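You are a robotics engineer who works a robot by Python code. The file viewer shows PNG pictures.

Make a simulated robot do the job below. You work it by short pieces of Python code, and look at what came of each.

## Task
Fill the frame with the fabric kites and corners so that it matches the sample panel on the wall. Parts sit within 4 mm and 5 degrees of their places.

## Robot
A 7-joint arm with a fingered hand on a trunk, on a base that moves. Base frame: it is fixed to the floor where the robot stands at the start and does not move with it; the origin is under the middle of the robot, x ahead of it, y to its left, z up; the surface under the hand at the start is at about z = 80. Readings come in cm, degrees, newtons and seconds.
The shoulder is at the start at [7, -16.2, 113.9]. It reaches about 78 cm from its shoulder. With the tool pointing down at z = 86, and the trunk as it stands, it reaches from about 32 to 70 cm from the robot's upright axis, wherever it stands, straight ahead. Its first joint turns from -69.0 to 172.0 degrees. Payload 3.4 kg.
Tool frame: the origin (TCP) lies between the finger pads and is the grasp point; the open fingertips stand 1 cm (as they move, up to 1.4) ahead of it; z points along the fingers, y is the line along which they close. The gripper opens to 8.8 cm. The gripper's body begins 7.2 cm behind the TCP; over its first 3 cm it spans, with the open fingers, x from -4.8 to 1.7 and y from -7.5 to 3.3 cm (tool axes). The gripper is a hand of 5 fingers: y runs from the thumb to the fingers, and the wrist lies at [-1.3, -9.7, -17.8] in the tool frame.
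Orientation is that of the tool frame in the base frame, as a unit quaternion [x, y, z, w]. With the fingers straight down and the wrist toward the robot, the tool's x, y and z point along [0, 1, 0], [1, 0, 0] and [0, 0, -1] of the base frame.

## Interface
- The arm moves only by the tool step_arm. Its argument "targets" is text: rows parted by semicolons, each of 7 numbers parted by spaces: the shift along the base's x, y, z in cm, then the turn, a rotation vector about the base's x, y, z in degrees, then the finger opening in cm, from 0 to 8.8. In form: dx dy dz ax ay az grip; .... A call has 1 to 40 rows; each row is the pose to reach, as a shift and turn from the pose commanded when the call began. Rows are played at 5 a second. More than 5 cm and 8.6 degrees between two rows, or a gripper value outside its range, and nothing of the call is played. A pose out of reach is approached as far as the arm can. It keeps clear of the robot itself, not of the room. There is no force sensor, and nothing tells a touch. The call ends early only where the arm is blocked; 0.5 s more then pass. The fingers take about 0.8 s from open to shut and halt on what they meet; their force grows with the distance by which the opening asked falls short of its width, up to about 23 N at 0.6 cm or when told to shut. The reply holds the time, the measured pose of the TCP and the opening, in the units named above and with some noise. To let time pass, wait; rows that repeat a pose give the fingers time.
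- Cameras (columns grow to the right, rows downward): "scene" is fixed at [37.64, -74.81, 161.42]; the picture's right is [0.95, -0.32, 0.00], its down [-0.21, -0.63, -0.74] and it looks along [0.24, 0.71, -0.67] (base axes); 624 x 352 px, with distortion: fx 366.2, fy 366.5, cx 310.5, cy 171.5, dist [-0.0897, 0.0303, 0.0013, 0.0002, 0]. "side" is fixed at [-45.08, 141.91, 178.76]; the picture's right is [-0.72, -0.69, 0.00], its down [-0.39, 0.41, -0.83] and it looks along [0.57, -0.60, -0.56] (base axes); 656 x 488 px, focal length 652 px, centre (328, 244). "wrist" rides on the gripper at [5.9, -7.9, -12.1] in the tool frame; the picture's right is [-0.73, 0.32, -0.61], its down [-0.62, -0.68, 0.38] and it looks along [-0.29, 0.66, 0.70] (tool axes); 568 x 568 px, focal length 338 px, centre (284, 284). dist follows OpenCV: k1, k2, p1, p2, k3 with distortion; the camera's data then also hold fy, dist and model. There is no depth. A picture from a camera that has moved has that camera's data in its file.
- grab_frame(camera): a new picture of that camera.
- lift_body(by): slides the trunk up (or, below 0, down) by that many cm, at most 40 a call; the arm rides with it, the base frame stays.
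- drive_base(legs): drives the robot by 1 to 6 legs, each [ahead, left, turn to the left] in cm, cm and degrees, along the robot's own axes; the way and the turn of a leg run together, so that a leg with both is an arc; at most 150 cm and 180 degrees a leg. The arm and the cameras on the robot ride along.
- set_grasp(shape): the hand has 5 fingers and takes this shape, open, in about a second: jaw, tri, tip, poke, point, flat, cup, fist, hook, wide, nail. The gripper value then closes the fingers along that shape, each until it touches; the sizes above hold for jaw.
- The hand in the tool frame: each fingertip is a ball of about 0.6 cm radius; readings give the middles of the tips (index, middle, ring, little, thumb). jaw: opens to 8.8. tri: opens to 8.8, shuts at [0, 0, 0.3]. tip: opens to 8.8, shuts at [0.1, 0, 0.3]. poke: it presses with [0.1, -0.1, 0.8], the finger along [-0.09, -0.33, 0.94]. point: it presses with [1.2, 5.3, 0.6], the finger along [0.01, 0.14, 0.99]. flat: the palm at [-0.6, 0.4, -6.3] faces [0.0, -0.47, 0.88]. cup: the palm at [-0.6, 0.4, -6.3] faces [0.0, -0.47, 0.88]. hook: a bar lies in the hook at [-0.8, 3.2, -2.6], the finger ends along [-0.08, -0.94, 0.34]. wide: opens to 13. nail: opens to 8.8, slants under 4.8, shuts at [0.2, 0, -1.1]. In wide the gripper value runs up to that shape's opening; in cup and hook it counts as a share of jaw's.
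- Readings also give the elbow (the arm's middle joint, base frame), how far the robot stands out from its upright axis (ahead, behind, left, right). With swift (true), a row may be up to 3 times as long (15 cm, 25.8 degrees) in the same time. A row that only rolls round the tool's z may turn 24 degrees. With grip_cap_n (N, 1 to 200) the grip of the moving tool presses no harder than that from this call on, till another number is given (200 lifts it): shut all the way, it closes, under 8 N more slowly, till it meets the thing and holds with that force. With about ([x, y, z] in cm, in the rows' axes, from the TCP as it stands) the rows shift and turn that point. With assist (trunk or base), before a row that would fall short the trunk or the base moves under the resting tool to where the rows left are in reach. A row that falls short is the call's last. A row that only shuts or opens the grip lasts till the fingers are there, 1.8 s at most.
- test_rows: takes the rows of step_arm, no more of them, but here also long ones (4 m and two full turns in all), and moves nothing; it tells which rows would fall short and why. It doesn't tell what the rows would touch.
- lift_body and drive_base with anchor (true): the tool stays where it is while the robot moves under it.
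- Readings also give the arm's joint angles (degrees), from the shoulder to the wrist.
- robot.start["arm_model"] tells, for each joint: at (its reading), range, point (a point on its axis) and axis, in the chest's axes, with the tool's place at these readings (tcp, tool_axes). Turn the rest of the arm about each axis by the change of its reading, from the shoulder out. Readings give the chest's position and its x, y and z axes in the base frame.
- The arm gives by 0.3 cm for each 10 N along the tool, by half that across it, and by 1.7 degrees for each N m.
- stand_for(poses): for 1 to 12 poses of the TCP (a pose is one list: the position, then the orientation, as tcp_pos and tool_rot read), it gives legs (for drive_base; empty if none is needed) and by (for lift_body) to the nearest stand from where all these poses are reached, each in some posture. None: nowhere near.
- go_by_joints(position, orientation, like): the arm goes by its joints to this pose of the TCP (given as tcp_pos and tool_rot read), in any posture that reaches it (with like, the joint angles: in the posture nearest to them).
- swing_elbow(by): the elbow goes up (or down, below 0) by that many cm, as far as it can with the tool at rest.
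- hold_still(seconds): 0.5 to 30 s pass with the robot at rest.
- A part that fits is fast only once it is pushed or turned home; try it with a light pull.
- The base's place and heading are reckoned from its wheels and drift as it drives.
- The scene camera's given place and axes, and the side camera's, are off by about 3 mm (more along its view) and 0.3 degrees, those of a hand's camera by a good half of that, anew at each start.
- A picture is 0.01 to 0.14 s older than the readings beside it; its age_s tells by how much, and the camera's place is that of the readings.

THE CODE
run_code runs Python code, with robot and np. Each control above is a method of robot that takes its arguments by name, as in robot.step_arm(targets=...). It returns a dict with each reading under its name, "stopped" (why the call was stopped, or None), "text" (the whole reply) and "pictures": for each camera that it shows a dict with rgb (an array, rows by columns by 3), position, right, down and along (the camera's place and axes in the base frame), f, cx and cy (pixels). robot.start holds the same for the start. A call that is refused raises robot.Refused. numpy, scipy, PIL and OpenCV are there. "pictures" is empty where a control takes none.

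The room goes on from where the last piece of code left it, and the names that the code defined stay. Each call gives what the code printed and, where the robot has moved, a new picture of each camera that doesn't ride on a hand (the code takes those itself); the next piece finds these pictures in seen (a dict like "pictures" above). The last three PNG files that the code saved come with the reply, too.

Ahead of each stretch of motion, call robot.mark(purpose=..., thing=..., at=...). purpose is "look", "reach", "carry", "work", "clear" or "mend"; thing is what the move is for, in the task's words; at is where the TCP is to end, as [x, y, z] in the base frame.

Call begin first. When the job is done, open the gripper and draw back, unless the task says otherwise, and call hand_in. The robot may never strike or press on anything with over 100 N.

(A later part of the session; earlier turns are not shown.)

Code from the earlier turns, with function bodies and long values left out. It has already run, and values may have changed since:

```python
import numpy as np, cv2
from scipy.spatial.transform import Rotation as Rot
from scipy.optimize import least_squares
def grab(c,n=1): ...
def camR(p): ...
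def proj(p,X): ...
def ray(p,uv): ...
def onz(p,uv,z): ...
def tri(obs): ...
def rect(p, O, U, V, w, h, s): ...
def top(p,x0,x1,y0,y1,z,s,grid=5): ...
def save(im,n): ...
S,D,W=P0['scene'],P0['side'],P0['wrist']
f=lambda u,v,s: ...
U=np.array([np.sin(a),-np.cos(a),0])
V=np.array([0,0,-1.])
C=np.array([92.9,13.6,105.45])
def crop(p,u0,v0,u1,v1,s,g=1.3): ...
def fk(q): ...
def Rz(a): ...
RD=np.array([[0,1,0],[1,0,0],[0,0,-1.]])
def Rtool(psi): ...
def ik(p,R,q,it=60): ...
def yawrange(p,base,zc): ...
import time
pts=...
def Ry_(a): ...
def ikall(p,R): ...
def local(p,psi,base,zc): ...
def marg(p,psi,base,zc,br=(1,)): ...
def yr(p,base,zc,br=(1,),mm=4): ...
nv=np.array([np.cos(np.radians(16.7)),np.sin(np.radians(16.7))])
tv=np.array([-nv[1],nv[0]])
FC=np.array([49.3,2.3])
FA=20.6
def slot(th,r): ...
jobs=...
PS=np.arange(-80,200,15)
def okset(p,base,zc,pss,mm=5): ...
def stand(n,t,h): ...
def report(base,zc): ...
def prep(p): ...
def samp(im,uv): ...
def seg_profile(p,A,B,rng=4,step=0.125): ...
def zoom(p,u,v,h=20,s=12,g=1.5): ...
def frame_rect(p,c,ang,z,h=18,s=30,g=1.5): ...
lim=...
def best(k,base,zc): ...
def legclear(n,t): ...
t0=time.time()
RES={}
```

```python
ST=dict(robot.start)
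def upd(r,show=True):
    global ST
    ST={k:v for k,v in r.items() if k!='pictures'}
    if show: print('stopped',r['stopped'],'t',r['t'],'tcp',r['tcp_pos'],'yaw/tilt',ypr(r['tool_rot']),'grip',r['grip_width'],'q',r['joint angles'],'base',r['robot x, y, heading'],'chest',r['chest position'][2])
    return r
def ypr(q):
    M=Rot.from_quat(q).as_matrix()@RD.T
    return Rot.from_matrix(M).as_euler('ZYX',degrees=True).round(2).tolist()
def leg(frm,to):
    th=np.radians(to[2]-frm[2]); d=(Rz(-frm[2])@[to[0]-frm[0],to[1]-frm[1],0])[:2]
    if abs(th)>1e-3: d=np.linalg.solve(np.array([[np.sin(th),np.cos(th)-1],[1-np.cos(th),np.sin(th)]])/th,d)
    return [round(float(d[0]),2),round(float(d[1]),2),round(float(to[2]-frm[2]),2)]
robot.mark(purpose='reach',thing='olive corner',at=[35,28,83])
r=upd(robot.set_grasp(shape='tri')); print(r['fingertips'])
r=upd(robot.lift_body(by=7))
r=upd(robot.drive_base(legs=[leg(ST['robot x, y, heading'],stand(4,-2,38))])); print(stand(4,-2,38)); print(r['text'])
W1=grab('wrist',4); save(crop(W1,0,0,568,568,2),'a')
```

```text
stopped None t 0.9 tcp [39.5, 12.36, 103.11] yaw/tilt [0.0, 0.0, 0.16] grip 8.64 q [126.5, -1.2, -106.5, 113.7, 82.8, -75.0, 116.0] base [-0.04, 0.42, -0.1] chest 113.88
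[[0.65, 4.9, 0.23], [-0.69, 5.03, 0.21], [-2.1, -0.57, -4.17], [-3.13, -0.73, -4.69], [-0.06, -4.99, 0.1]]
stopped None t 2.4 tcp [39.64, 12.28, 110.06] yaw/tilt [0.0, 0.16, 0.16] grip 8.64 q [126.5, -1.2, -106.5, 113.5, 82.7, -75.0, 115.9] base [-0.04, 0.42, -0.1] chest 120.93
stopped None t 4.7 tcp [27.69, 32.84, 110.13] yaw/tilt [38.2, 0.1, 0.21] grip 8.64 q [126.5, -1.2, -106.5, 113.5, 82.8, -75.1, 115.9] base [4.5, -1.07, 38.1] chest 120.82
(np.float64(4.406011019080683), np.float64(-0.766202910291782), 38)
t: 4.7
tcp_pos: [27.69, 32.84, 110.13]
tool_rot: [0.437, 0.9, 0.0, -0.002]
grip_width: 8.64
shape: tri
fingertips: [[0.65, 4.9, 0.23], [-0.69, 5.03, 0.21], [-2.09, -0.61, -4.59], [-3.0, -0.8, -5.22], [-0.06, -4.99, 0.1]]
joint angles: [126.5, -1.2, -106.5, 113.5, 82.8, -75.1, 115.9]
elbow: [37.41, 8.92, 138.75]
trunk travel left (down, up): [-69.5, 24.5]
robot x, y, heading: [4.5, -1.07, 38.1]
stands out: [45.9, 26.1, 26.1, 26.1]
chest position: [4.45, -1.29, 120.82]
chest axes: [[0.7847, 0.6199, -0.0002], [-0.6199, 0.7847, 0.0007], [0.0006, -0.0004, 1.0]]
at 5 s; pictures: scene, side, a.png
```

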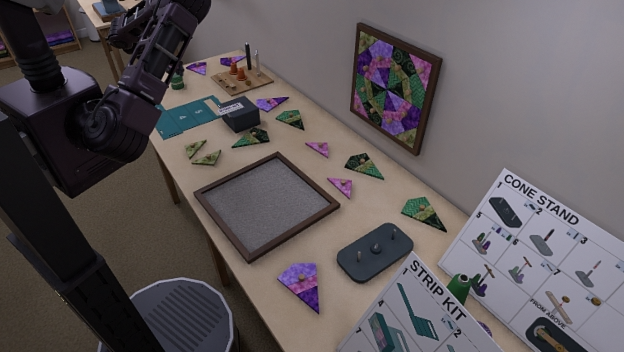

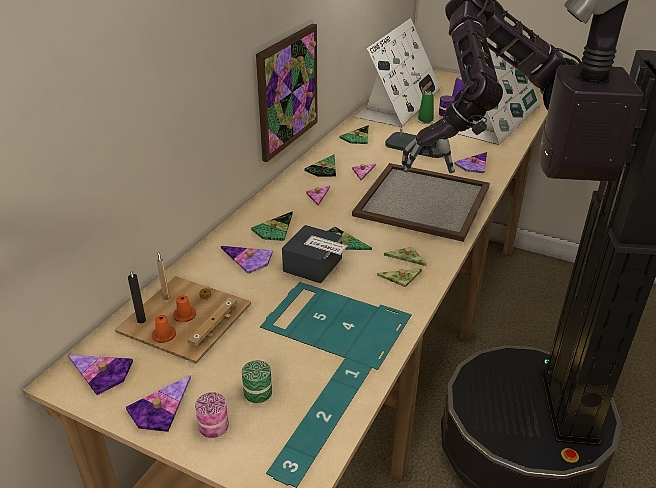

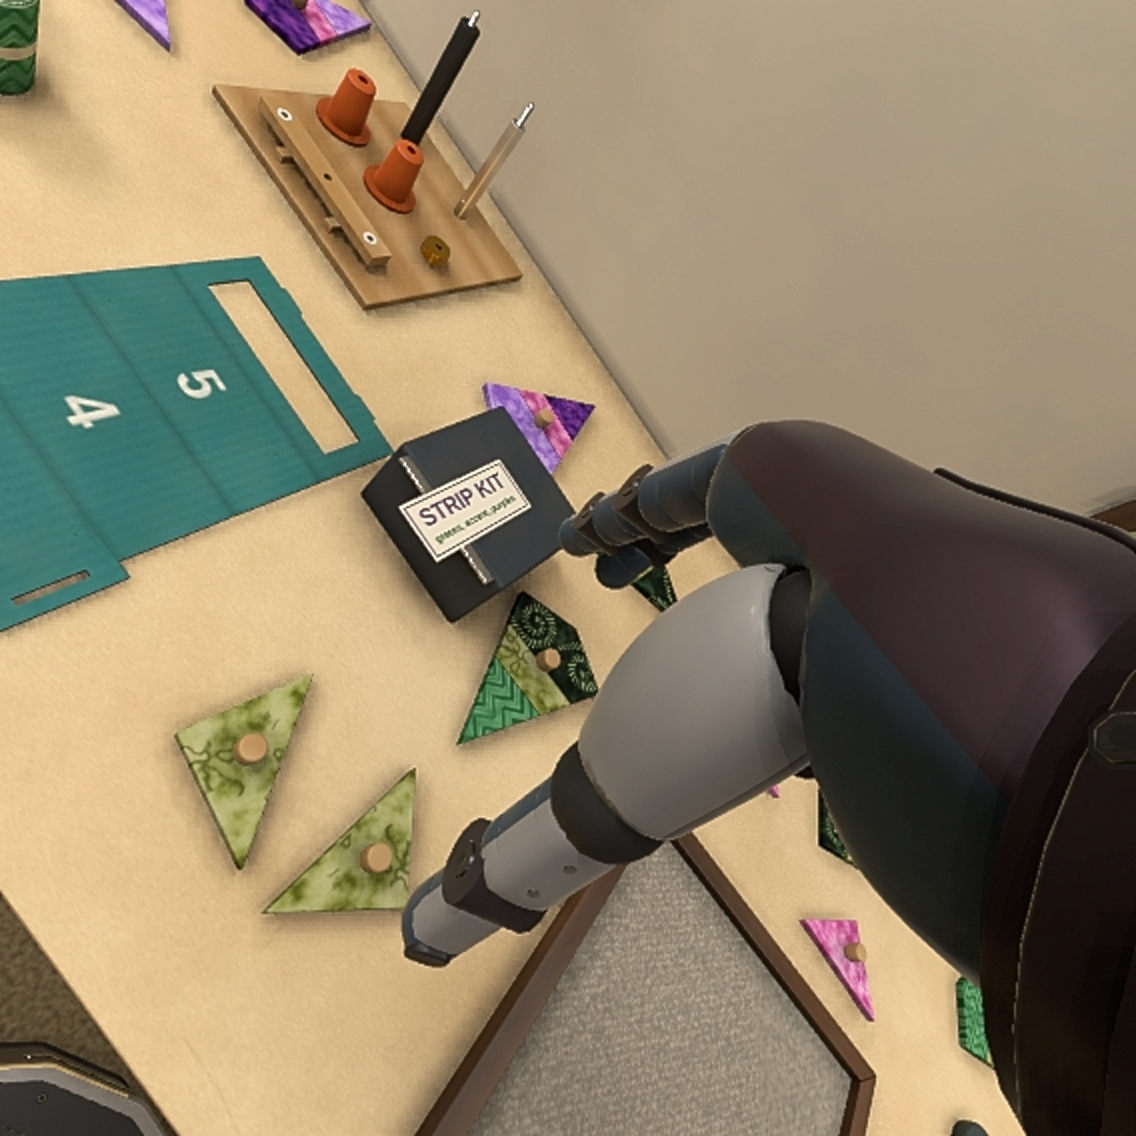

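```python
G=dict(R=14.1,g=0.05,th=0.7,rk=0.8,hk=1.5,b1=0.52,b2=0.75,a=14.15,w=1.75,d=0.8,ft=1.4)
def shrink(Pn,g):
    out=[];n=len(Pn)
    for i in range(n):
        a,b,c=Pn[i-1],Pn[i],Pn[(i+1)%n]
        n1=np.array([-(b-a)[1],(b-a)[0]]);n1/=np.linalg.norm(n1); n2=np.array([-(c-b)[1],(c-b)[0]]);n2/=np.linalg.norm(n2)
        out.append(b+g*(n1+n2)/(1+n1@n2))
    return np.array(out)
c8,s8=np.cos(np.pi/8),np.sin(np.pi/8)
def rknob(kind,G=G):
    R=G['R']
    return R*(2/3*c8+np.tan(np.pi/8)/3*s8) if kind=='k' else np.sqrt(2)*R*(1-(2-np.sqrt(2))/3)
def poly(kind,G=G):
    R=G['R']
    if kind=='k': Pn=np.array([[0,0],[R*c8,-R*s8],[R/c8,0],[R*c8,R*s8]])
    else: h=R*(np.sqrt(2)-1); Pn=np.array([[R,-h],[R+h,0],[R,h]])
    return shrink(Pn,G['g'])-[rknob(kind,G),0]
def poseRt(v):
    v=np.r_[v,np.zeros(6-len(v))]; return Rot.from_euler('ZYX',v[3:6],degrees=True).as_matrix(),v[:3]
def piece_pts(kind,v,cam,G=G,sel=None,ds=0.25):
    # returns model points, tangents (world) ; sel fixes the choice of edges and samples
    R,t=poseRt(v); Pn=poly(kind,G); cl=R.T@(cam-t); n=len(Pn)
    if sel is None:
        sel=[]
        for i in range(n):
            a,b=Pn[i],Pn[(i+1)%n]; L=np.linalg.norm(b-a); nn=np.array([(b-a)[1],-(b-a)[0]])/L
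            s=np.arange(0.5,L-0.4,ds)/L; face=(cl[:2]-a)@nn
            sel.append(('b' if face>0 else 't',i,s))
        if kind=='k':
            for key in('b1','b2'): sel.append((key,0,np.linspace(.12,.88,14)))
        sel.append(('knob',0,np.arctan2(-cl[1],-cl[0])+np.linspace(-1.4,1.4,14)))
        sel.append(('kside',0,np.arctan2(-cl[1],-cl[0])))
    X=[];T=[];Lb=[]
    for ty,i,s in sel:
        if ty in'tb':
            a,b=Pn[i],Pn[(i+1)%n]; x=np.c_[a+s[:,None]*(b-a),np.full(len(s),0 if ty=='t' else -G['th'])]; tt=np.tile(np.r_[(b-a)/np.linalg.norm(b-a),0],(len(s),1))
        elif ty in('b1','b2'):
            r=G[ty]*G['R']; x=np.c_[np.full(len(s),r*c8-rknob('k',G)),(2*s-1)*r*s8,np.zeros(len(s))]; tt=np.tile([0,1.,0],(len(s),1))
        elif ty=='knob':
            x=np.c_[G['rk']*np.cos(s)+G.get('ko'+kind,0),G['rk']*np.sin(s),np.full(len(s),G['hk'])]; tt=np.c_[-np.sin(s),np.cos(s),0*s]
        elif ty=='kside':
            aa=np.repeat([s+np.pi/2,s-np.pi/2],4); x=np.c_[G['rk']*np.cos(aa)+G.get('ko'+kind,0),G['rk']*np.sin(aa),np.tile(np.linspace(.3,.85,4),2)*G['hk']]; tt=np.tile([0,0,1.],(8,1))
        X.append(x);T.append(tt);Lb+=[ty+str(i)]*len(x)
    X=np.vstack(X);T=np.vstack(T)
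    # hide what the knob covers
    vis=np.ones(len(X),bool)
    for zz in np.linspace(0,G['hk'],5):
        k=(zz-X[:,2])/(cl[2]-X[:,2]); Y=X[:,:2]+k[:,None]*(cl[:2]-X[:,:2]); vis&=(np.linalg.norm(Y,axis=1)>G['rk']+.25)|np.array([l[0]=='k' for l in Lb])
    return X@R.T+t,T@R.T,sel,np.array(Lb),vis
def frame_pts(kind,v,cam,G=G,sel=None,ds=0.4):
    R,t=poseRt(v); cl=R.T@(cam-t)
    if sel is None:
        sel=[]
        for i in range(4):
            d=(Rz(-90*i)@cl)[0]; s=np.arange(-13.4,13.5,ds)
            sel.append(('fi' if d>14.1 else 'ff',i,s)); sel.append(('fo' if d<15.9 else 'fb',i,s*1.12))
    X=[];T=[];Lb=[]
    for ty,i,s in sel:
        r=G['a'] if ty in('fi','ff') else G['a']+G['w']; z={'fi':0,'fo':0,'ff':-G['d'],'fb':-G['ft']}[ty]
        X.append(np.c_[np.full(len(s),r),s,np.full(len(s),z)]@Rz(90*i).T); T.append(np.tile(Rz(90*i)@[0,1,0],(len(s),1))); Lb+=[ty+str(i)]*len(s)
    X=np.vstack(X)
    return X@R.T+t,np.vstack(T)@R.T,sel,np.array(Lb),np.ones(len(X),bool)
def model_pts(kind,*a,**k): return (frame_pts if kind=='f' else piece_pts)(kind,*a,**k)
def handmask(extra=()):
    m=np.zeros((568,568),np.uint8)
    cv2.fillPoly(m,[np.array([[275,268],[290,243],[322,228],[375,205],[420,206],[470,230],[568,262],[568,568],[495,568],[485,490],[440,455],[405,395],[335,425],[275,470],[225,488],[198,480],[198,450],[235,405],[272,380],[290,335],[315,305],[295,298]])],1)
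    for e in extra: cv2.fillPoly(m,[np.array(e)],1)
    return m>0
HM=handmask()
def find_edges(p,X,T,vis,rng,mask=None,thr=5):
    uv=proj(p,X); t=proj(p,X+0.05*T)-uv; t/=np.linalg.norm(t,axis=1,keepdims=True)+1e-12; n=np.c_[-t[:,1],t[:,0]]
    H,Wd=p['rgb'].shape[:2]; ok=vis&(uv[:,0]>4)&(uv[:,0]<Wd-5)&(uv[:,1]>4)&(uv[:,1]<H-5)&((X-p['position'])@p['along']>2)
    if mask is None: mask=p.get('mask')
    if mask is not None:
        ii=np.clip(np.nan_to_num(uv).round(),0,[Wd-1,H-1]).astype(int); ok&=~mask[ii[:,1],ii[:,0]]
    o=np.arange(-rng-1,rng+1.01,0.25); im=prep(p); uvc=np.clip(np.nan_to_num(uv),-50,1000)
    pr=sum(samp(im,uvc[:,None]+o[None,:,None]*n[:,None]+k*t[:,None]) for k in(-2,-1,0,1,2))/5
    g=np.linalg.norm(pr[:,4:]-pr[:,:-4],axis=2); oo=o[2:-2]
    j=(g*np.exp(-0.5*(oo/(1.3*rng))**2)).argmax(1); idx=np.arange(len(j))
    for _ in range(3):
        j=np.clip(j,1,len(oo)-2); j=j+(g[idx,j+1]>g[idx,j])*1-((g[idx,j-1]>g[idx,j])&(g[idx,j+1]<=g[idx,j]))*1
    ok&=(j>1)&(j<len(oo)-2); j=np.clip(j,2,len(oo)-3)
    a,b,c=g[idx,j-2],g[idx,j],g[idx,j+2]; off=oo[j]+0.5*np.clip(0.5*(a-c)/np.minimum(a-2*b+c,-1e-6),-1,1)
    ok&=b>thr
    return ok,uv+off[:,None]*n,n,np.minimum(b/25,1)
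def fit(p,kind,v,free=(0,1,3),rngs=(8,4,2.5,2),skip=(),mask=None,hide=None,prior=None,G=G):
    v=np.r_[v,np.zeros(6-len(v))].astype(float); free=list(free); v0=v.copy()
    for rng in rngs:
        X,T,sel,Lb,vis=model_pts(kind,v,p['position'],G)
        vis=vis&~np.array([any(l.startswith(s) for s in skip) for l in Lb])
        if hide is not None: vis&=~hide(X)
        ok,e,n,w=find_edges(p,X,T,vis,rng,mask)
        def res(x):
            vv=v.copy(); vv[free]=x; r=((proj(p,model_pts(kind,vv,p['position'],G,sel)[0][ok])-e[ok])*n[ok]).sum(1)*w[ok]
            return r
        pw=np.zeros(6) if prior is None else np.array(prior,float)
        x=v[free]
        for it in range(8):
            r=res(x); J=np.array([(res(x+1e-3*np.eye(len(x))[k])-r)/1e-3 for k in range(len(x))]).T
            ww=1/(1+(r/(max(0.35,rng/6)))**2); Hh=J.T@(J*ww[:,None])+np.diag(pw[free]**2+1e-6)
            x=x-np.linalg.solve(Hh,J.T@(ww*r)+pw[free]**2*(x-v0[free]))
        v[free]=x
    r=res(x)/w[ok]; inl=np.abs(r)<1
    info=dict(n=int(inl.sum()),of=int(ok.sum()),rms=round(float(np.sqrt(np.mean(r[inl]**2))),2),sd=(np.sqrt(np.diag(np.linalg.inv(Hh)))*0.5).round(3).tolist(),per={str(l):(int((inl&(Lb[ok]==l)).sum()),round(float(np.median(r[Lb[ok]==l])),2)) for l in np.unique(Lb[ok])})
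    return v,info
def draw(p,objs,box=None,s=3,g=1.3):
    H,Wd=p['rgb'].shape[:2]; u0,v0,u1,v1=box or (0,0,Wd,H); im=crop(p,u0,v0,u1,v1,s,g).copy()
    for kind,v in objs:
        X,T,sel,Lb,vis=model_pts(kind,np.array(v,float),p['position'],G); vis=vis&((X-p['position'])@p['along']>2)
        for q in (proj(p,X[vis])-[u0,v0]+.5)*s-.5:
            if np.abs(q).max()<5000: cv2.circle(im,(int(round(q[0])),int(round(q[1]))),1,(255,0,0) if kind=='f' else (0,255,255),-1)
    return im
def init_from(p,kind,uvs,z):
    Y=onz(p,uvs,z)[:,:2]; Pn=poly(kind)[:len(Y)]; a=Pn-Pn.mean(0); b=Y-Y.mean(0)
    an=np.degrees(np.arctan2((a[:,0]*b[:,1]-a[:,1]*b[:,0]).sum(),(a*b).sum())); t=Y.mean(0)-Rz(an)[:2,:2]@Pn.mean(0)
    return np.array([*t,z,an,0,0])
W['mask']=HM; W1['mask']=HM
OB={}
OB['O1']=init_from(W1,'c',[f(312,674,2),f(174,735,2),f(240,869,2)],81); OB['O2']=init_from(W1,'c',[f(262,912,2),f(406,912,2),f(415,768,2)],81)
for k in('O1','O2'):
    print(OB[k].round(2)); OB[k],i=fit(W1,'c',OB[k],free=(0,1,2,3),skip=('k',)); print(k,OB[k].round(2),i)
FR,i=fit(W,'f',[49.2,2.3,82,20.5],free=(0,1,2,3,4,5)); print(FR.round(2),i)
FR1,i=fit(W1,'f',FR,free=(0,1,3),rngs=(12,6,3,2)); print(FR1.round(2),i)
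save(draw(W1,[('c',OB['O1']),('c',OB['O2']),('f',FR1)],(60,280,460,568),4),'a'); save(draw(W,[('f',FR)],(0,190,400,568),3),'b')
```

```text
[ 29.85  36.61  81.   143.69   0.     0.  ]
O1 [ 30.43  36.91  79.63 143.41   0.     0.  ] {'n': 88, 'of': 98, 'rms': 0.34, 'sd': [0.034, 0.017, 0.133, 0.169], 'per': {'b1': (29, -0.0), 't0': (24, -0.0), 't2': (35, -0.05)}}
[ 34.44  28.64  81.   -70.54   0.     0.  ]
O2 [ 34.7   28.71  80.58 -69.63   0.     0.  ] {'n': 83, 'of': 98, 'rms': 0.26, 'sd': [0.051, 0.016, 0.145, 0.147], 'per': {'b0': (23, -0.02), 'b2': (43, -0.01), 't1': (17, 0.1)}}
[4.906e+01 2.920e+00 8.212e+01 2.035e+01 8.000e-02 1.500e-01] {'n': 397, 'of': 408, 'rms': 0.35, 'sd': [0.006, 0.008, 0.015, 0.024, 0.117, 0.089], 'per': {'fb1': (68, -0.01), 'ff0': (45, 0.11), 'ff2': (65, 0.54), 'ff3': (25, 0.21), 'fi1': (60, 0.16), 'fo0': (38, -0.08), 'fo2': (68, -0.18), 'fo3': (28, -0.17)}}
[4.833e+01 3.820e+00 8.212e+01 2.083e+01 8.000e-02 1.500e-01] {'n': 180, 'of': 193, 'rms': 0.28, 'sd': [0.01, 0.012, 0.066], 'per': {'fb1': (24, -0.12), 'ff0': (61, 0.01), 'ff3': (8, 0.7), 'fi1': (24, 0.7), 'fo0': (56, -0.02), 'fo3': (7, 0.5)}}
at 5 s; pictures: a.png, b.png
```

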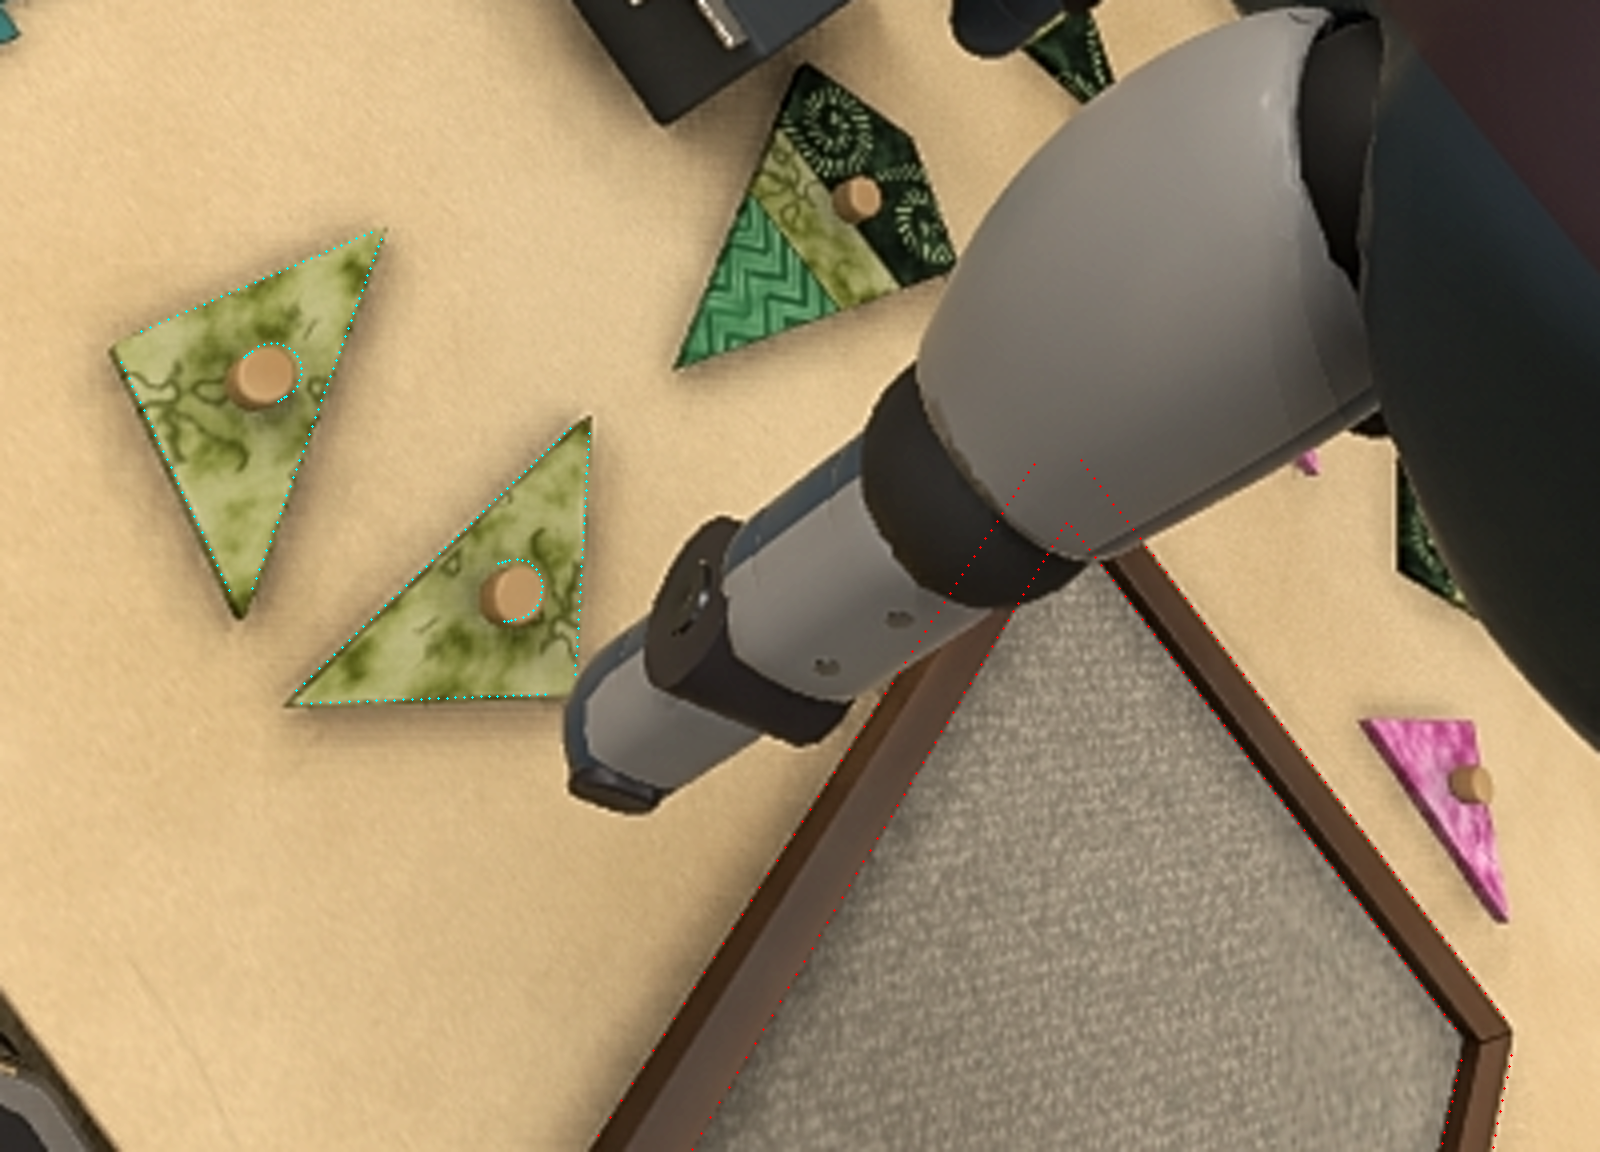

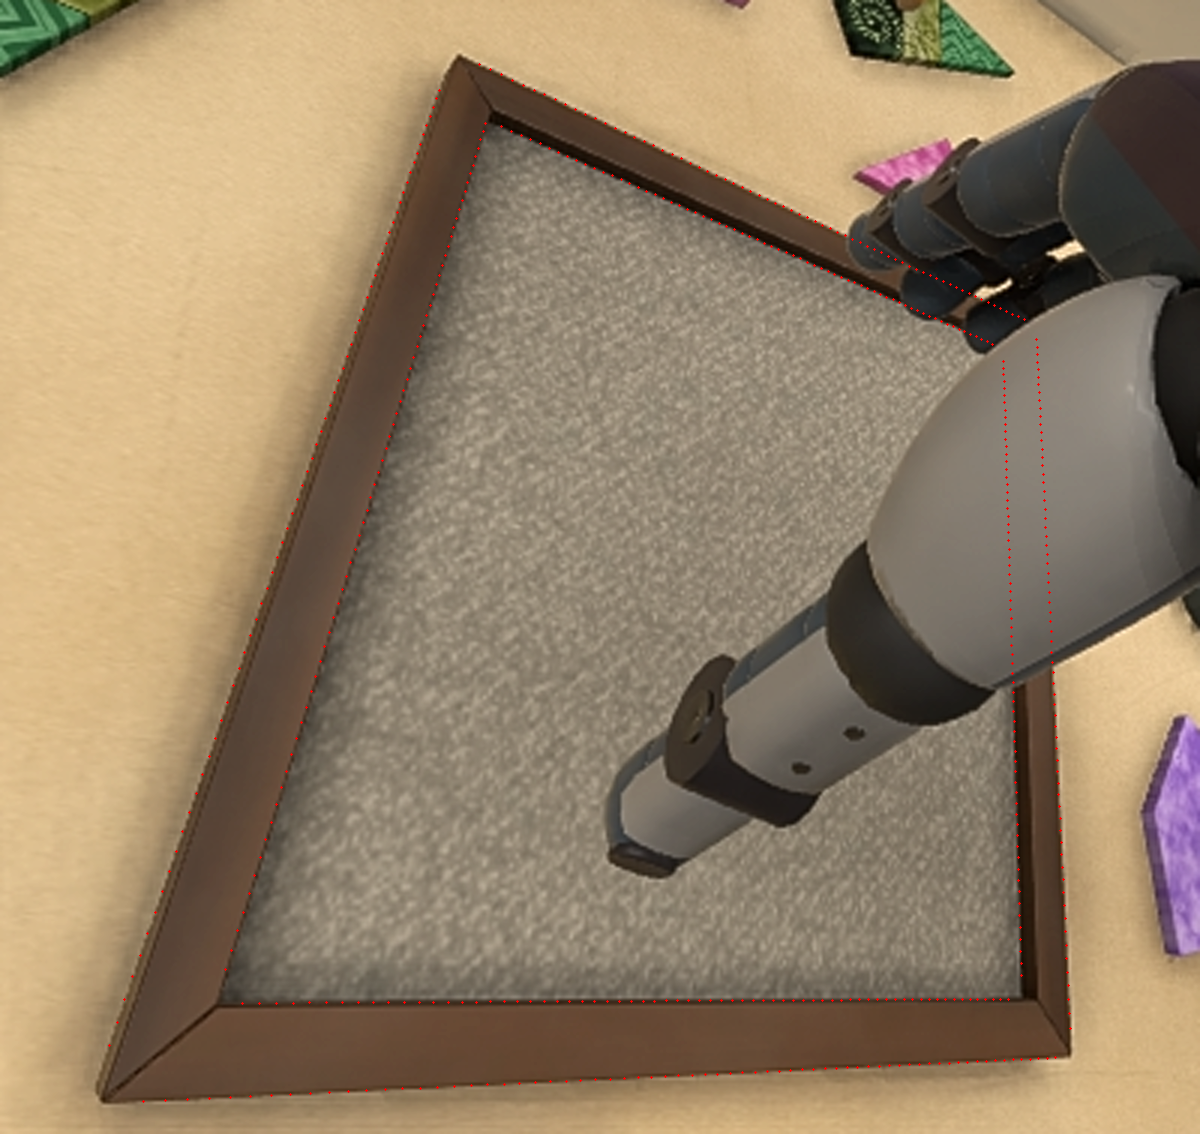

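```python
from scipy.interpolate import PchipInterpolator
CMD={'grip':8.64}
def Rof(a): return Rot.from_euler('ZYX',a,degrees=True).as_matrix()@RD
def cur():
    a=ypr(ST['tool_rot']); 
    if a[0]<-110: a[0]+=360
    return np.r_[ST['tcp_pos'],a,CMD['grip']]
def K(x,y,z,psi,grip=None,pitch=0,roll=0): return np.array([x,y,z,psi,pitch,roll,CMD['grip'] if grip is None else grip],float)
def mkrows(keys,start=None,v=4.2,w=7.6,acc=1.6,vend=1.0,rad=4.0):
    s0=cur() if start is None else start; Pn=[s0]+[np.array(k,float) for k in keys]
    ln=lambda d:np.maximum(np.maximum(np.linalg.norm(d[...,:3],axis=-1),np.linalg.norm(d[...,3:6],axis=-1)*v/w),1e-6)
    pts_=[Pn[0]]
    for i in range(1,len(Pn)-1):
        a,b,c=Pn[i-1],Pn[i],Pn[i+1]; A=b+(a-b)*min(.45,rad/ln(a-b)); B=b+(c-b)*min(.45,rad*1.5/ln(c-b))
        for u in np.linspace(0,1,9): pts_.append((1-u)**2*A+2*u*(1-u)*b+u*u*B)
    pts_.append(Pn[-1]); pts_=np.array(pts_); s=np.r_[0,np.cumsum(ln(np.diff(pts_,axis=0)))]; L=s[-1]
    n=1
    while True:
        k=np.arange(n); st=np.minimum(np.minimum(acc*(k+0.8),vend+acc*0.8*(n-1-k)),v)
        if st.sum()>=L: break
        n+=1
    ss=np.cumsum(st)/st.sum()*L; Y=np.array([np.interp(ss,s,pts_[:,j]) for j in range(7)]).T
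    Rs=Rof(s0[3:6])
    return np.array([np.r_[y[:3]-s0[:3],np.degrees(Rot.from_matrix(Rof(y[3:6])@Rs.T).as_rotvec()),y[6]] for y in Y])
def txt(rows): return '; '.join(' '.join('%.3f'%x for x in r) for r in rows)
def test(keys,**k):
    rows=mkrows(keys,**k); r=robot.test_rows(targets=txt(rows)); print(len(rows),'rows:',r['text']); return r
def go(keys,extra=(),kw={},**k):
    rows=list(mkrows(keys,**k))
    for g in extra: rows.append(np.r_[rows[-1][:6],g])
    r=robot.step_arm(targets=txt(rows),**kw); CMD['grip']=float(rows[-1][6]); upd(r)
    if r['stopped']: print(r['text'])
    return r
test([K(30,36.7,88,125,4.0),K(30,36.7,82.5,125,4.0),K(30,36.7,87,125),K(55.5,17.5,87,48),K(55.5,17.5,83,48)])
```

```text
26 rows: every row is in reach
fingertips at the last pose, as now bent (base frame): [[58.3, 21.8, 82.8], [59.4, 20.9, 82.7], [56.7, 15.8, 87.6], [57.3, 15.1, 88.2], [52.2, 13.9, 82.9]]
at 5 s; pictures: scene, side
```

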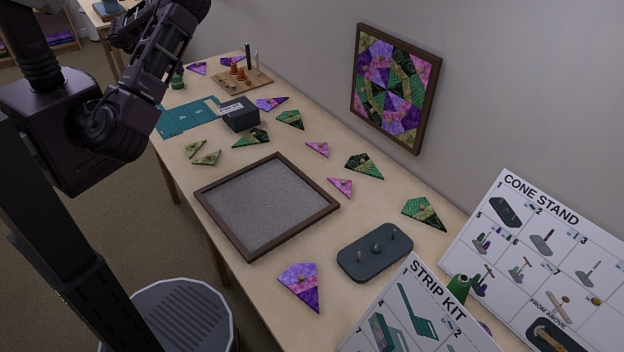

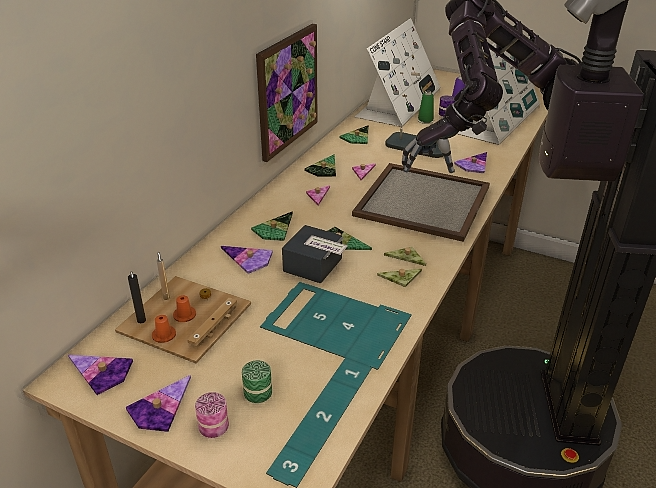

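```python
robot.mark(purpose='reach',thing='olive corner',at=[30,36.7,82.5])
r=go([K(30,36.7,87,125,3.8)]); print(r['fingertips'],r['elbow'])
W2=grab('wrist',4); print({k:v for k,v in W2.items() if k in('position','right','down','along')})
save(draw(W2,[('c',OB['O1']),('c',OB['O2'])],None,2),'a')
```

```text
stopped None t 8.5 tcp [30.11, 36.86, 87.01] yaw/tilt [124.8, -0.18, 0.18] grip 3.79 q [85.6, 8.3, -116.4, 86.9, 95.2, -26.1, -12.5] base [4.49, -1.07, 38.1] chest 120.5
[[0.63, 2.61, 0.31], [-0.81, 2.31, 0.27], [-2.09, -0.61, -4.59], [-3.15, -0.67, -5.17], [0.09, -2.46, 0.2]] [45.63, 8.0, 116.87]
{'position': array([29.93, 26.89, 99.02]), 'right': array([0.4135, 0.6787, 0.6068]), 'down': array([ 0.8999, -0.2032, -0.386 ]), 'along': array([-0.1386,  0.7057, -0.6947])}
at 9 s; pictures: scene, side, a.png
```

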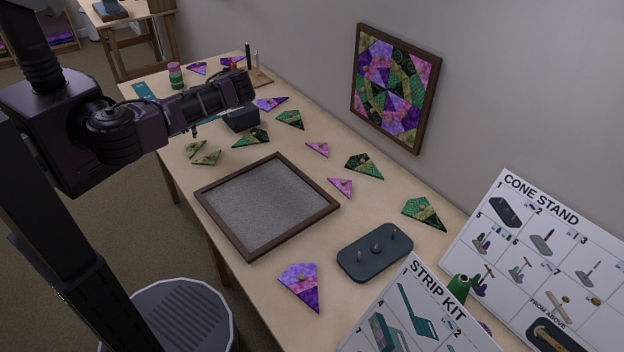

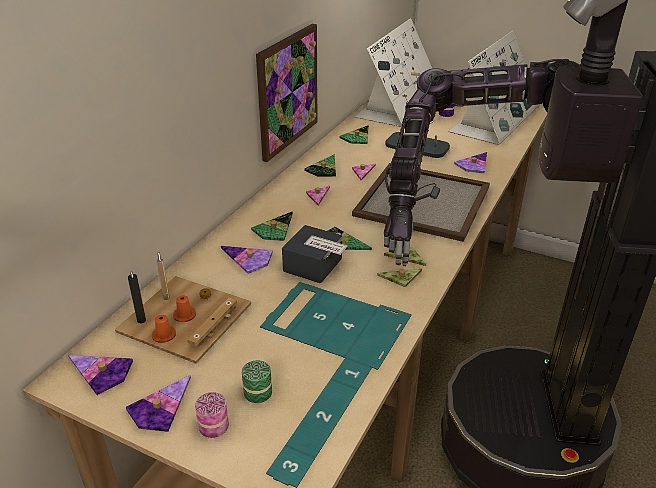

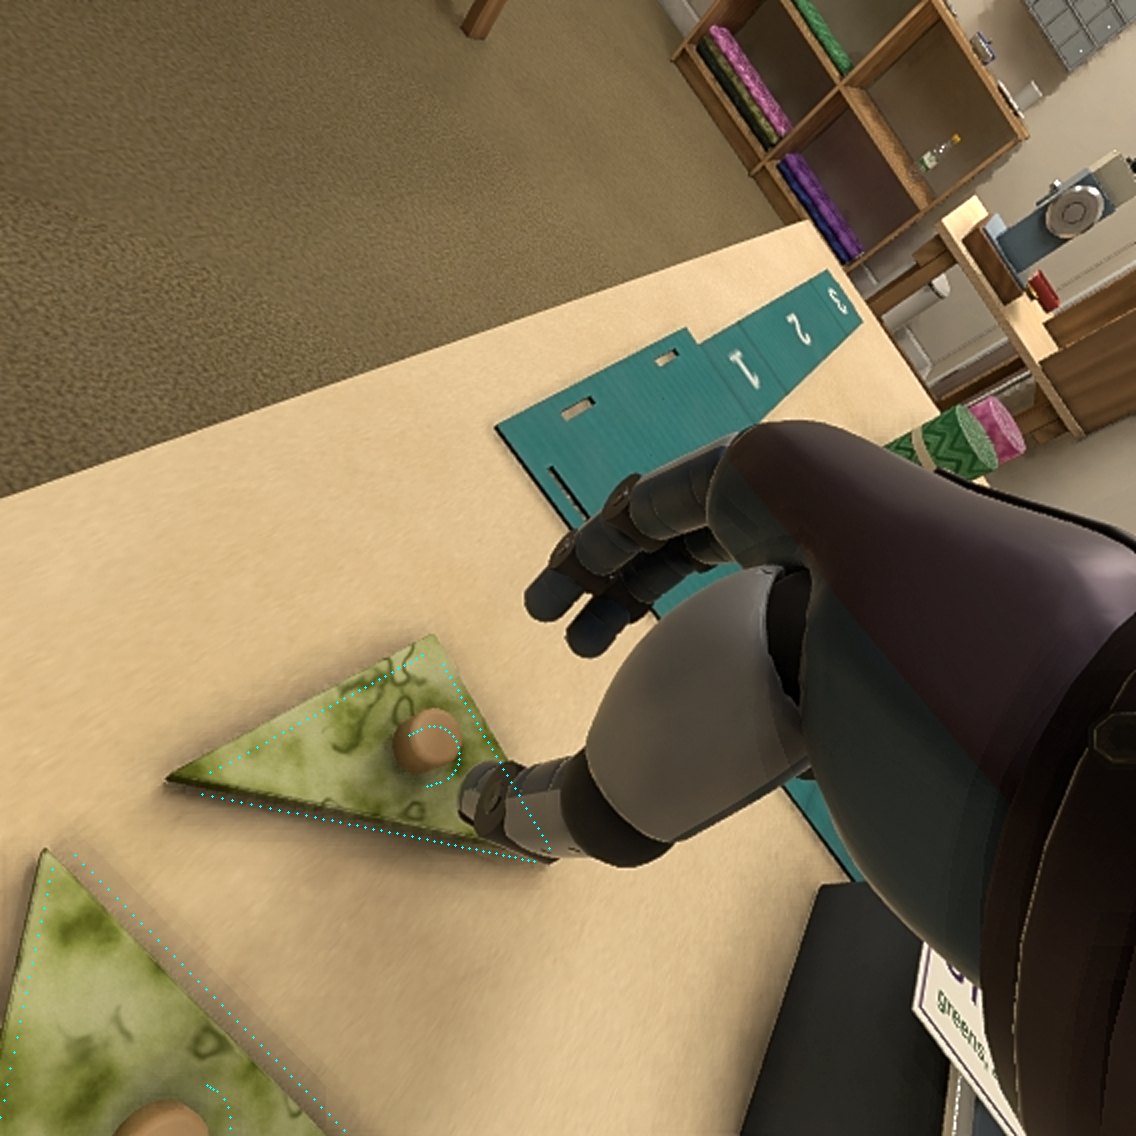

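```python
save(crop(W2,70,270,330,450,6,1.4),'a'); save(crop(W1,80,330,220,470,8,1.3),'b')
print(tri([(W1,f(174,735,2)),(W2,f(431,633,2))]))
print(tri([(W1,f(240,868,2)),(W2,f(164,778,2))]))
print(tri([(W1,f(252,748,2)),(W2,f(433,737,2))]))
print(tri([(W1,f(262,912,2)),(W2,f(46,848,2))]))
print(tri([(W1,f(129,578,2)),(W2,f(687,327,2))]))
def camtool(p,st):
    R=Rot.from_quat(st['tool_rot']).as_matrix(); return R.T@(p['position']-st['tcp_pos']),camR(p)@R
print(camtool(W,robot.start),camtool(W2,ST))
```

```text
(array([26.92689881, 38.89794325, 80.28986684]), [array([ 0., -0.]), array([-0.1, -0. ])])
(array([28.25674388, 30.89825345, 79.71618146]), [array([-0.6,  1.5]), array([3.4, 0.6])])
(array([30.0102707 , 36.75401034, 81.72169086]), [array([-0.2,  0.3]), array([0.6, 0.3])])
(array([28.71507974, 28.37293157, 79.81156332]), [array([-0.2,  0.8]), array([2.3, 0. ])])
(array([23.71604497, 43.47123063, 91.2788531 ]), [array([-9.6,  8.5]), array([15.9,  8.2])])
(array([  5.6571152 ,  -7.8671152 , -12.09089517]), array([[-0.72542659,  0.32302933, -0.6077897 ],
       [-0.62455589, -0.68005343,  0.38400166],
       [-0.28928567,  0.65816365,  0.69507871]])) (array([  5.87703068,  -8.04643778, -12.01618698]), array([[-0.72501202,  0.32314771, -0.60822129],
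       [-0.62414709, -0.68164509,  0.38183816],
       [-0.29120093,  0.6564568 ,  0.69589258]]))
at 9 s; pictures: a.png, b.png
```

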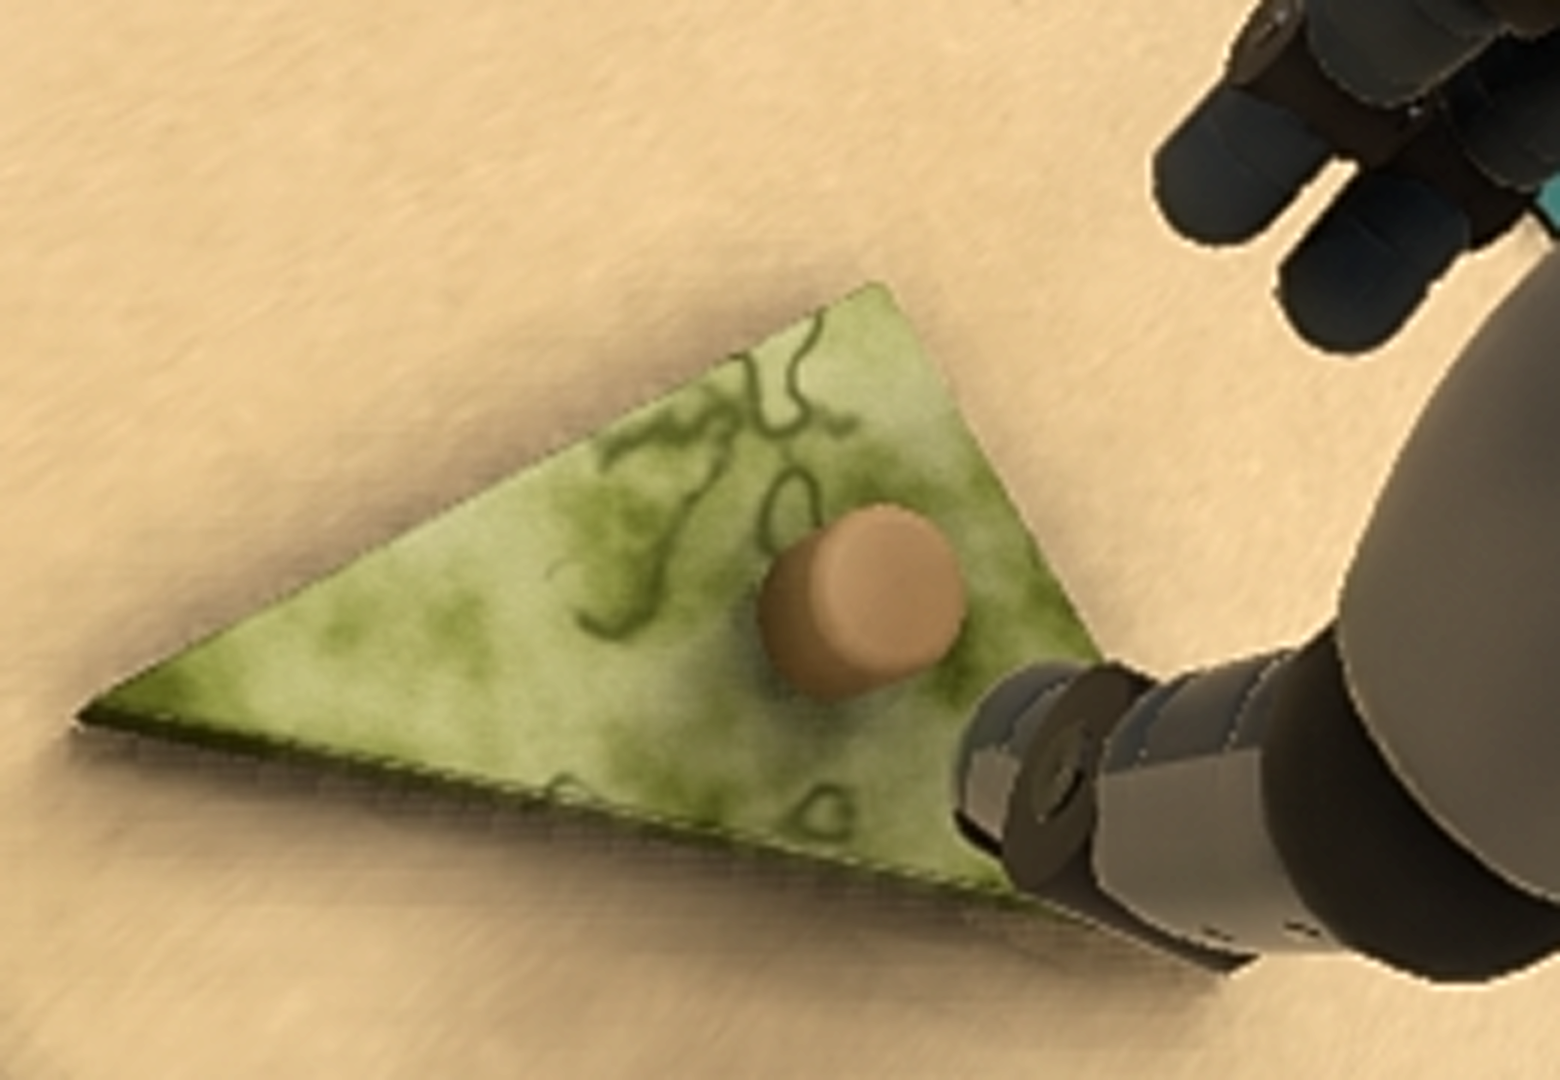

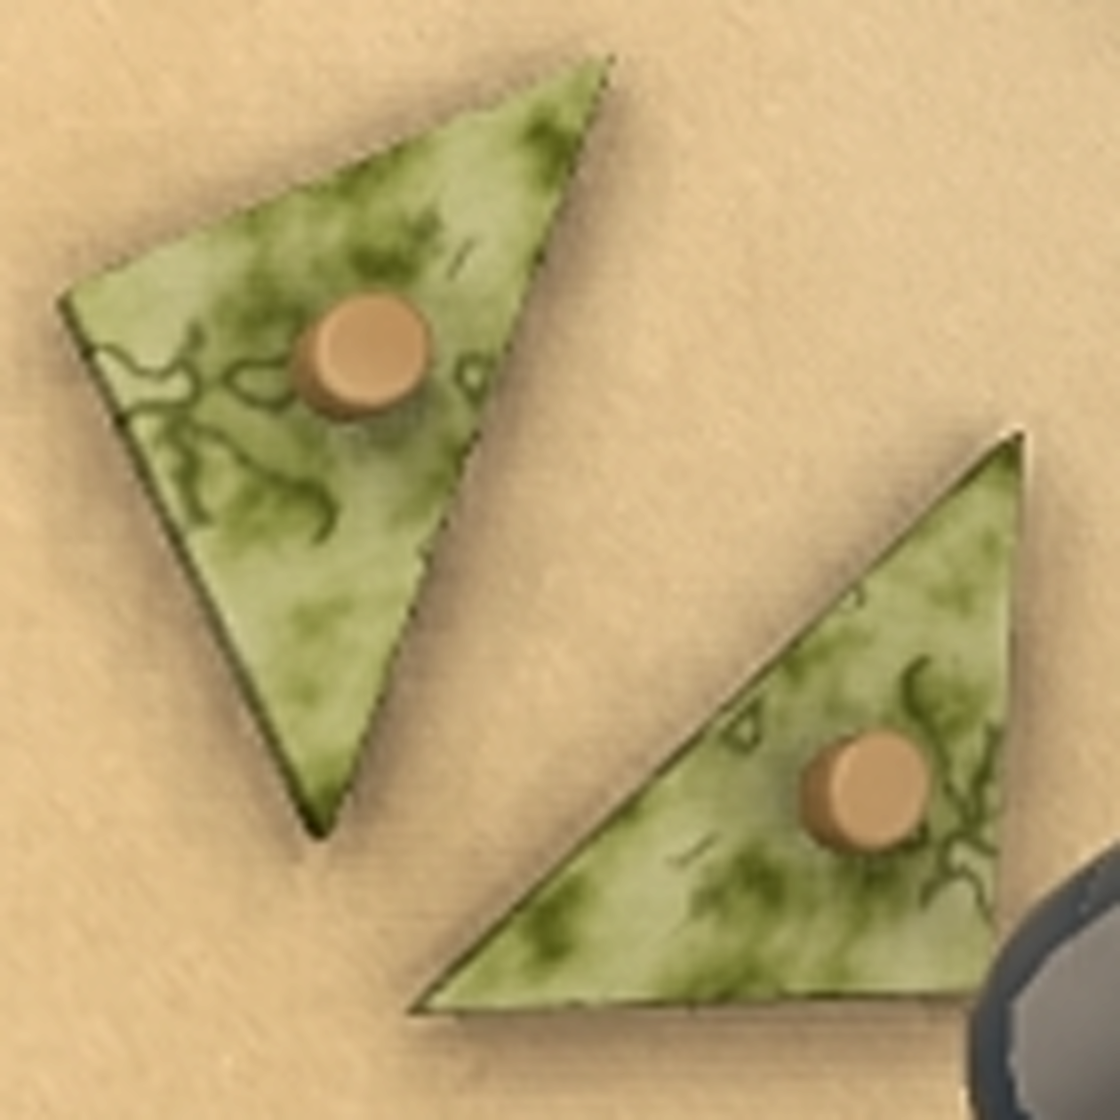

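```python
def prep(p):
    if 'lab' not in p:
        a=cv2.cvtColor(p['rgb'].astype(np.float32)/255,cv2.COLOR_RGB2Lab)*np.array([1.6,4.5,3.0],np.float32)
        p['lab']=cv2.GaussianBlur(a,(0,0),0.5)
    return p['lab']
XT=np.array([5.85,-7.92,-12.08]); XR=(camtool(W,robot.start)[1]+camtool(W2,ST)[1])/2; u_,s_,v_=np.linalg.svd(XR); XR=u_@v_
def toolpose(p):
    R=camR(p).T@XR; return p['position']-R@XT,R
TC=dict(position=XT,right=XR[0],down=XR[1],along=XR[2],f=338.1,cx=284.,cy=284.)
def tipsdraw(im,tips,u0,v0,s):
    for t in tips:
        q=(proj(TC,t)-[u0,v0]+.5)*s-.5; rr=0.6*338/np.linalg.norm(np.array(t)-XT)*s
        cv2.circle(im,tuple(q.round().astype(int).tolist()),int(rr),(255,255,0),1)
    return im
HM38=np.zeros((568,568),np.uint8); cv2.fillPoly(HM38,[np.array([[258,295],[285,258],[315,232],[375,205],[420,206],[470,230],[568,262],[568,568],[495,568],[485,490],[440,455],[405,395],[338,425],[312,437],[275,435],[226,412],[228,385],[250,376],[285,372],[295,350],[282,330],[268,315]])],1); HM38=HM38>0
W2['mask']=HM38
def joint(views,objs,gkeys,rngs=(6,3,2),mount=False,show=True):
    # objs: name->(kind,pose,zkey) ; all lie flat
    names=list(objs); Z={}
    for k,(kind,v,zk) in objs.items(): Z.setdefault(zk,v[2])
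    zk_=list(Z); x=np.r_[np.concatenate([np.array(objs[k][1])[[0,1,3]] for k in names]),[Z[k] for k in zk_],[G.get(k,0) for k in gkeys],np.zeros(6 if mount else 0)]
    def un(x):
        g=dict(G); n=3*len(names); z=dict(zip(zk_,x[n:n+len(zk_)])); g.update(zip(gkeys,x[n+len(zk_):]))
        vs={k:np.array([x[3*i],x[3*i+1],z[objs[k][2]],x[3*i+2],0,0]) for i,k in enumerate(names)}
        return g,vs,(x[-6:] if mount else np.zeros(6))
    for rng in rngs:
        g,vs,m=un(x); obs=[]
        for p,ks in views:
            pp=mounted(p,m)
            for k in ks:
                X,T,sel,Lb,vis=model_pts(objs[k][0],vs[k],pp['position'],g); prep(p); pp['lab']=p['lab']; ok,e,n,w=find_edges(pp,X,T,vis,rng); obs.append((p,k,sel,ok,e,n,w,Lb))
        def res(x,sp=False):
            g,vs,m=un(x); o=[]
            for p,k,sel,ok,e,n,w,Lb in obs:
                pp=mounted(p,m); o.append(((proj(pp,model_pts(objs[k][0],vs[k],pp['position'],g,sel)[0][ok])-e[ok])*n[ok]).sum(1)*w[ok])
            if sp: return o
            return np.concatenate(o+([m/np.array([.12,.12,.17,.15,.15,.15])*0.5] if mount else []))
        x=least_squares(res,x,loss='soft_l1',f_scale=0.3,diff_step=None).x
    if show:
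        for r,(p,k,sel,ok,e,n,w,Lb) in zip(res(x,True),obs): print(k,{str(l):(int((Lb[ok]==l).sum()),round(float(np.median(r[Lb[ok]==l])),2)) for l in np.unique(Lb[ok])})
    return un(x)
def mounted(p,m):
    R=camR(p); q=dict(p); q['position']=p['position']+R.T@m[:3]; R2=cv2.Rodrigues(np.radians(m[3:]))[0]@R; q['right'],q['down'],q['along']=R2; return q
G['hk']=1.4
o={'O1':('c',[30.0,36.75,80.3,143.5],'z'),'O2':('c',[34.8,28.7,80.3,-70],'z')}
g,vs,m=joint([(W1,['O1','O2']),(W2,['O1','O2'])],o,['R','rk','hk','th'],mount=True)
print({k:round(g[k],3) for k in g},{k:v.round(2) for k,v in vs.items()},m.round(2))
im=draw(W2,[('c',vs['O1'])],(70,270,330,450),6); save(tipsdraw(im,ST['fingertips'],70,270,6),'a')
```

```text
O1 {'b1': (29, 0.35), 'knob0': (13, 1.23), 'kside0': (8, 0.63), 't0': (29, -0.04), 't2': (42, 0.02)}
O2 {'b0': (29, -0.15), 'b2': (42, -0.42), 'knob0': (14, -0.01), 'kside0': (8, -0.54), 't1': (26, 0.0)}
O1 {'b2': (34, -0.16), 'knob0': (14, -0.1), 'kside0': (8, 0.05), 't0': (16, 0.01), 't1': (29, -0.17)}
O2 {'b0': (9, 0.59), 'knob0': (1, 1.49), 't2': (33, 0.02)}
{'R': np.float64(13.789), 'g': 0.05, 'th': np.float64(1.001), 'rk': np.float64(0.784), 'hk': np.float64(1.547), 'b1': 0.52, 'b2': 0.75, 'a': 14.15, 'w': 1.75, 'd': 0.8, 'ft': 1.4} {'O1': array([ 30.13,  36.59,  80.52, 143.31,   0.  ,   0.  ]), 'O2': array([ 34.67,  28.4 ,  80.52, -69.96,   0.  ,   0.  ])} [0.04 0.03 0.02 0.28 0.05 0.04]
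at 9 s; pictures: a.png
```

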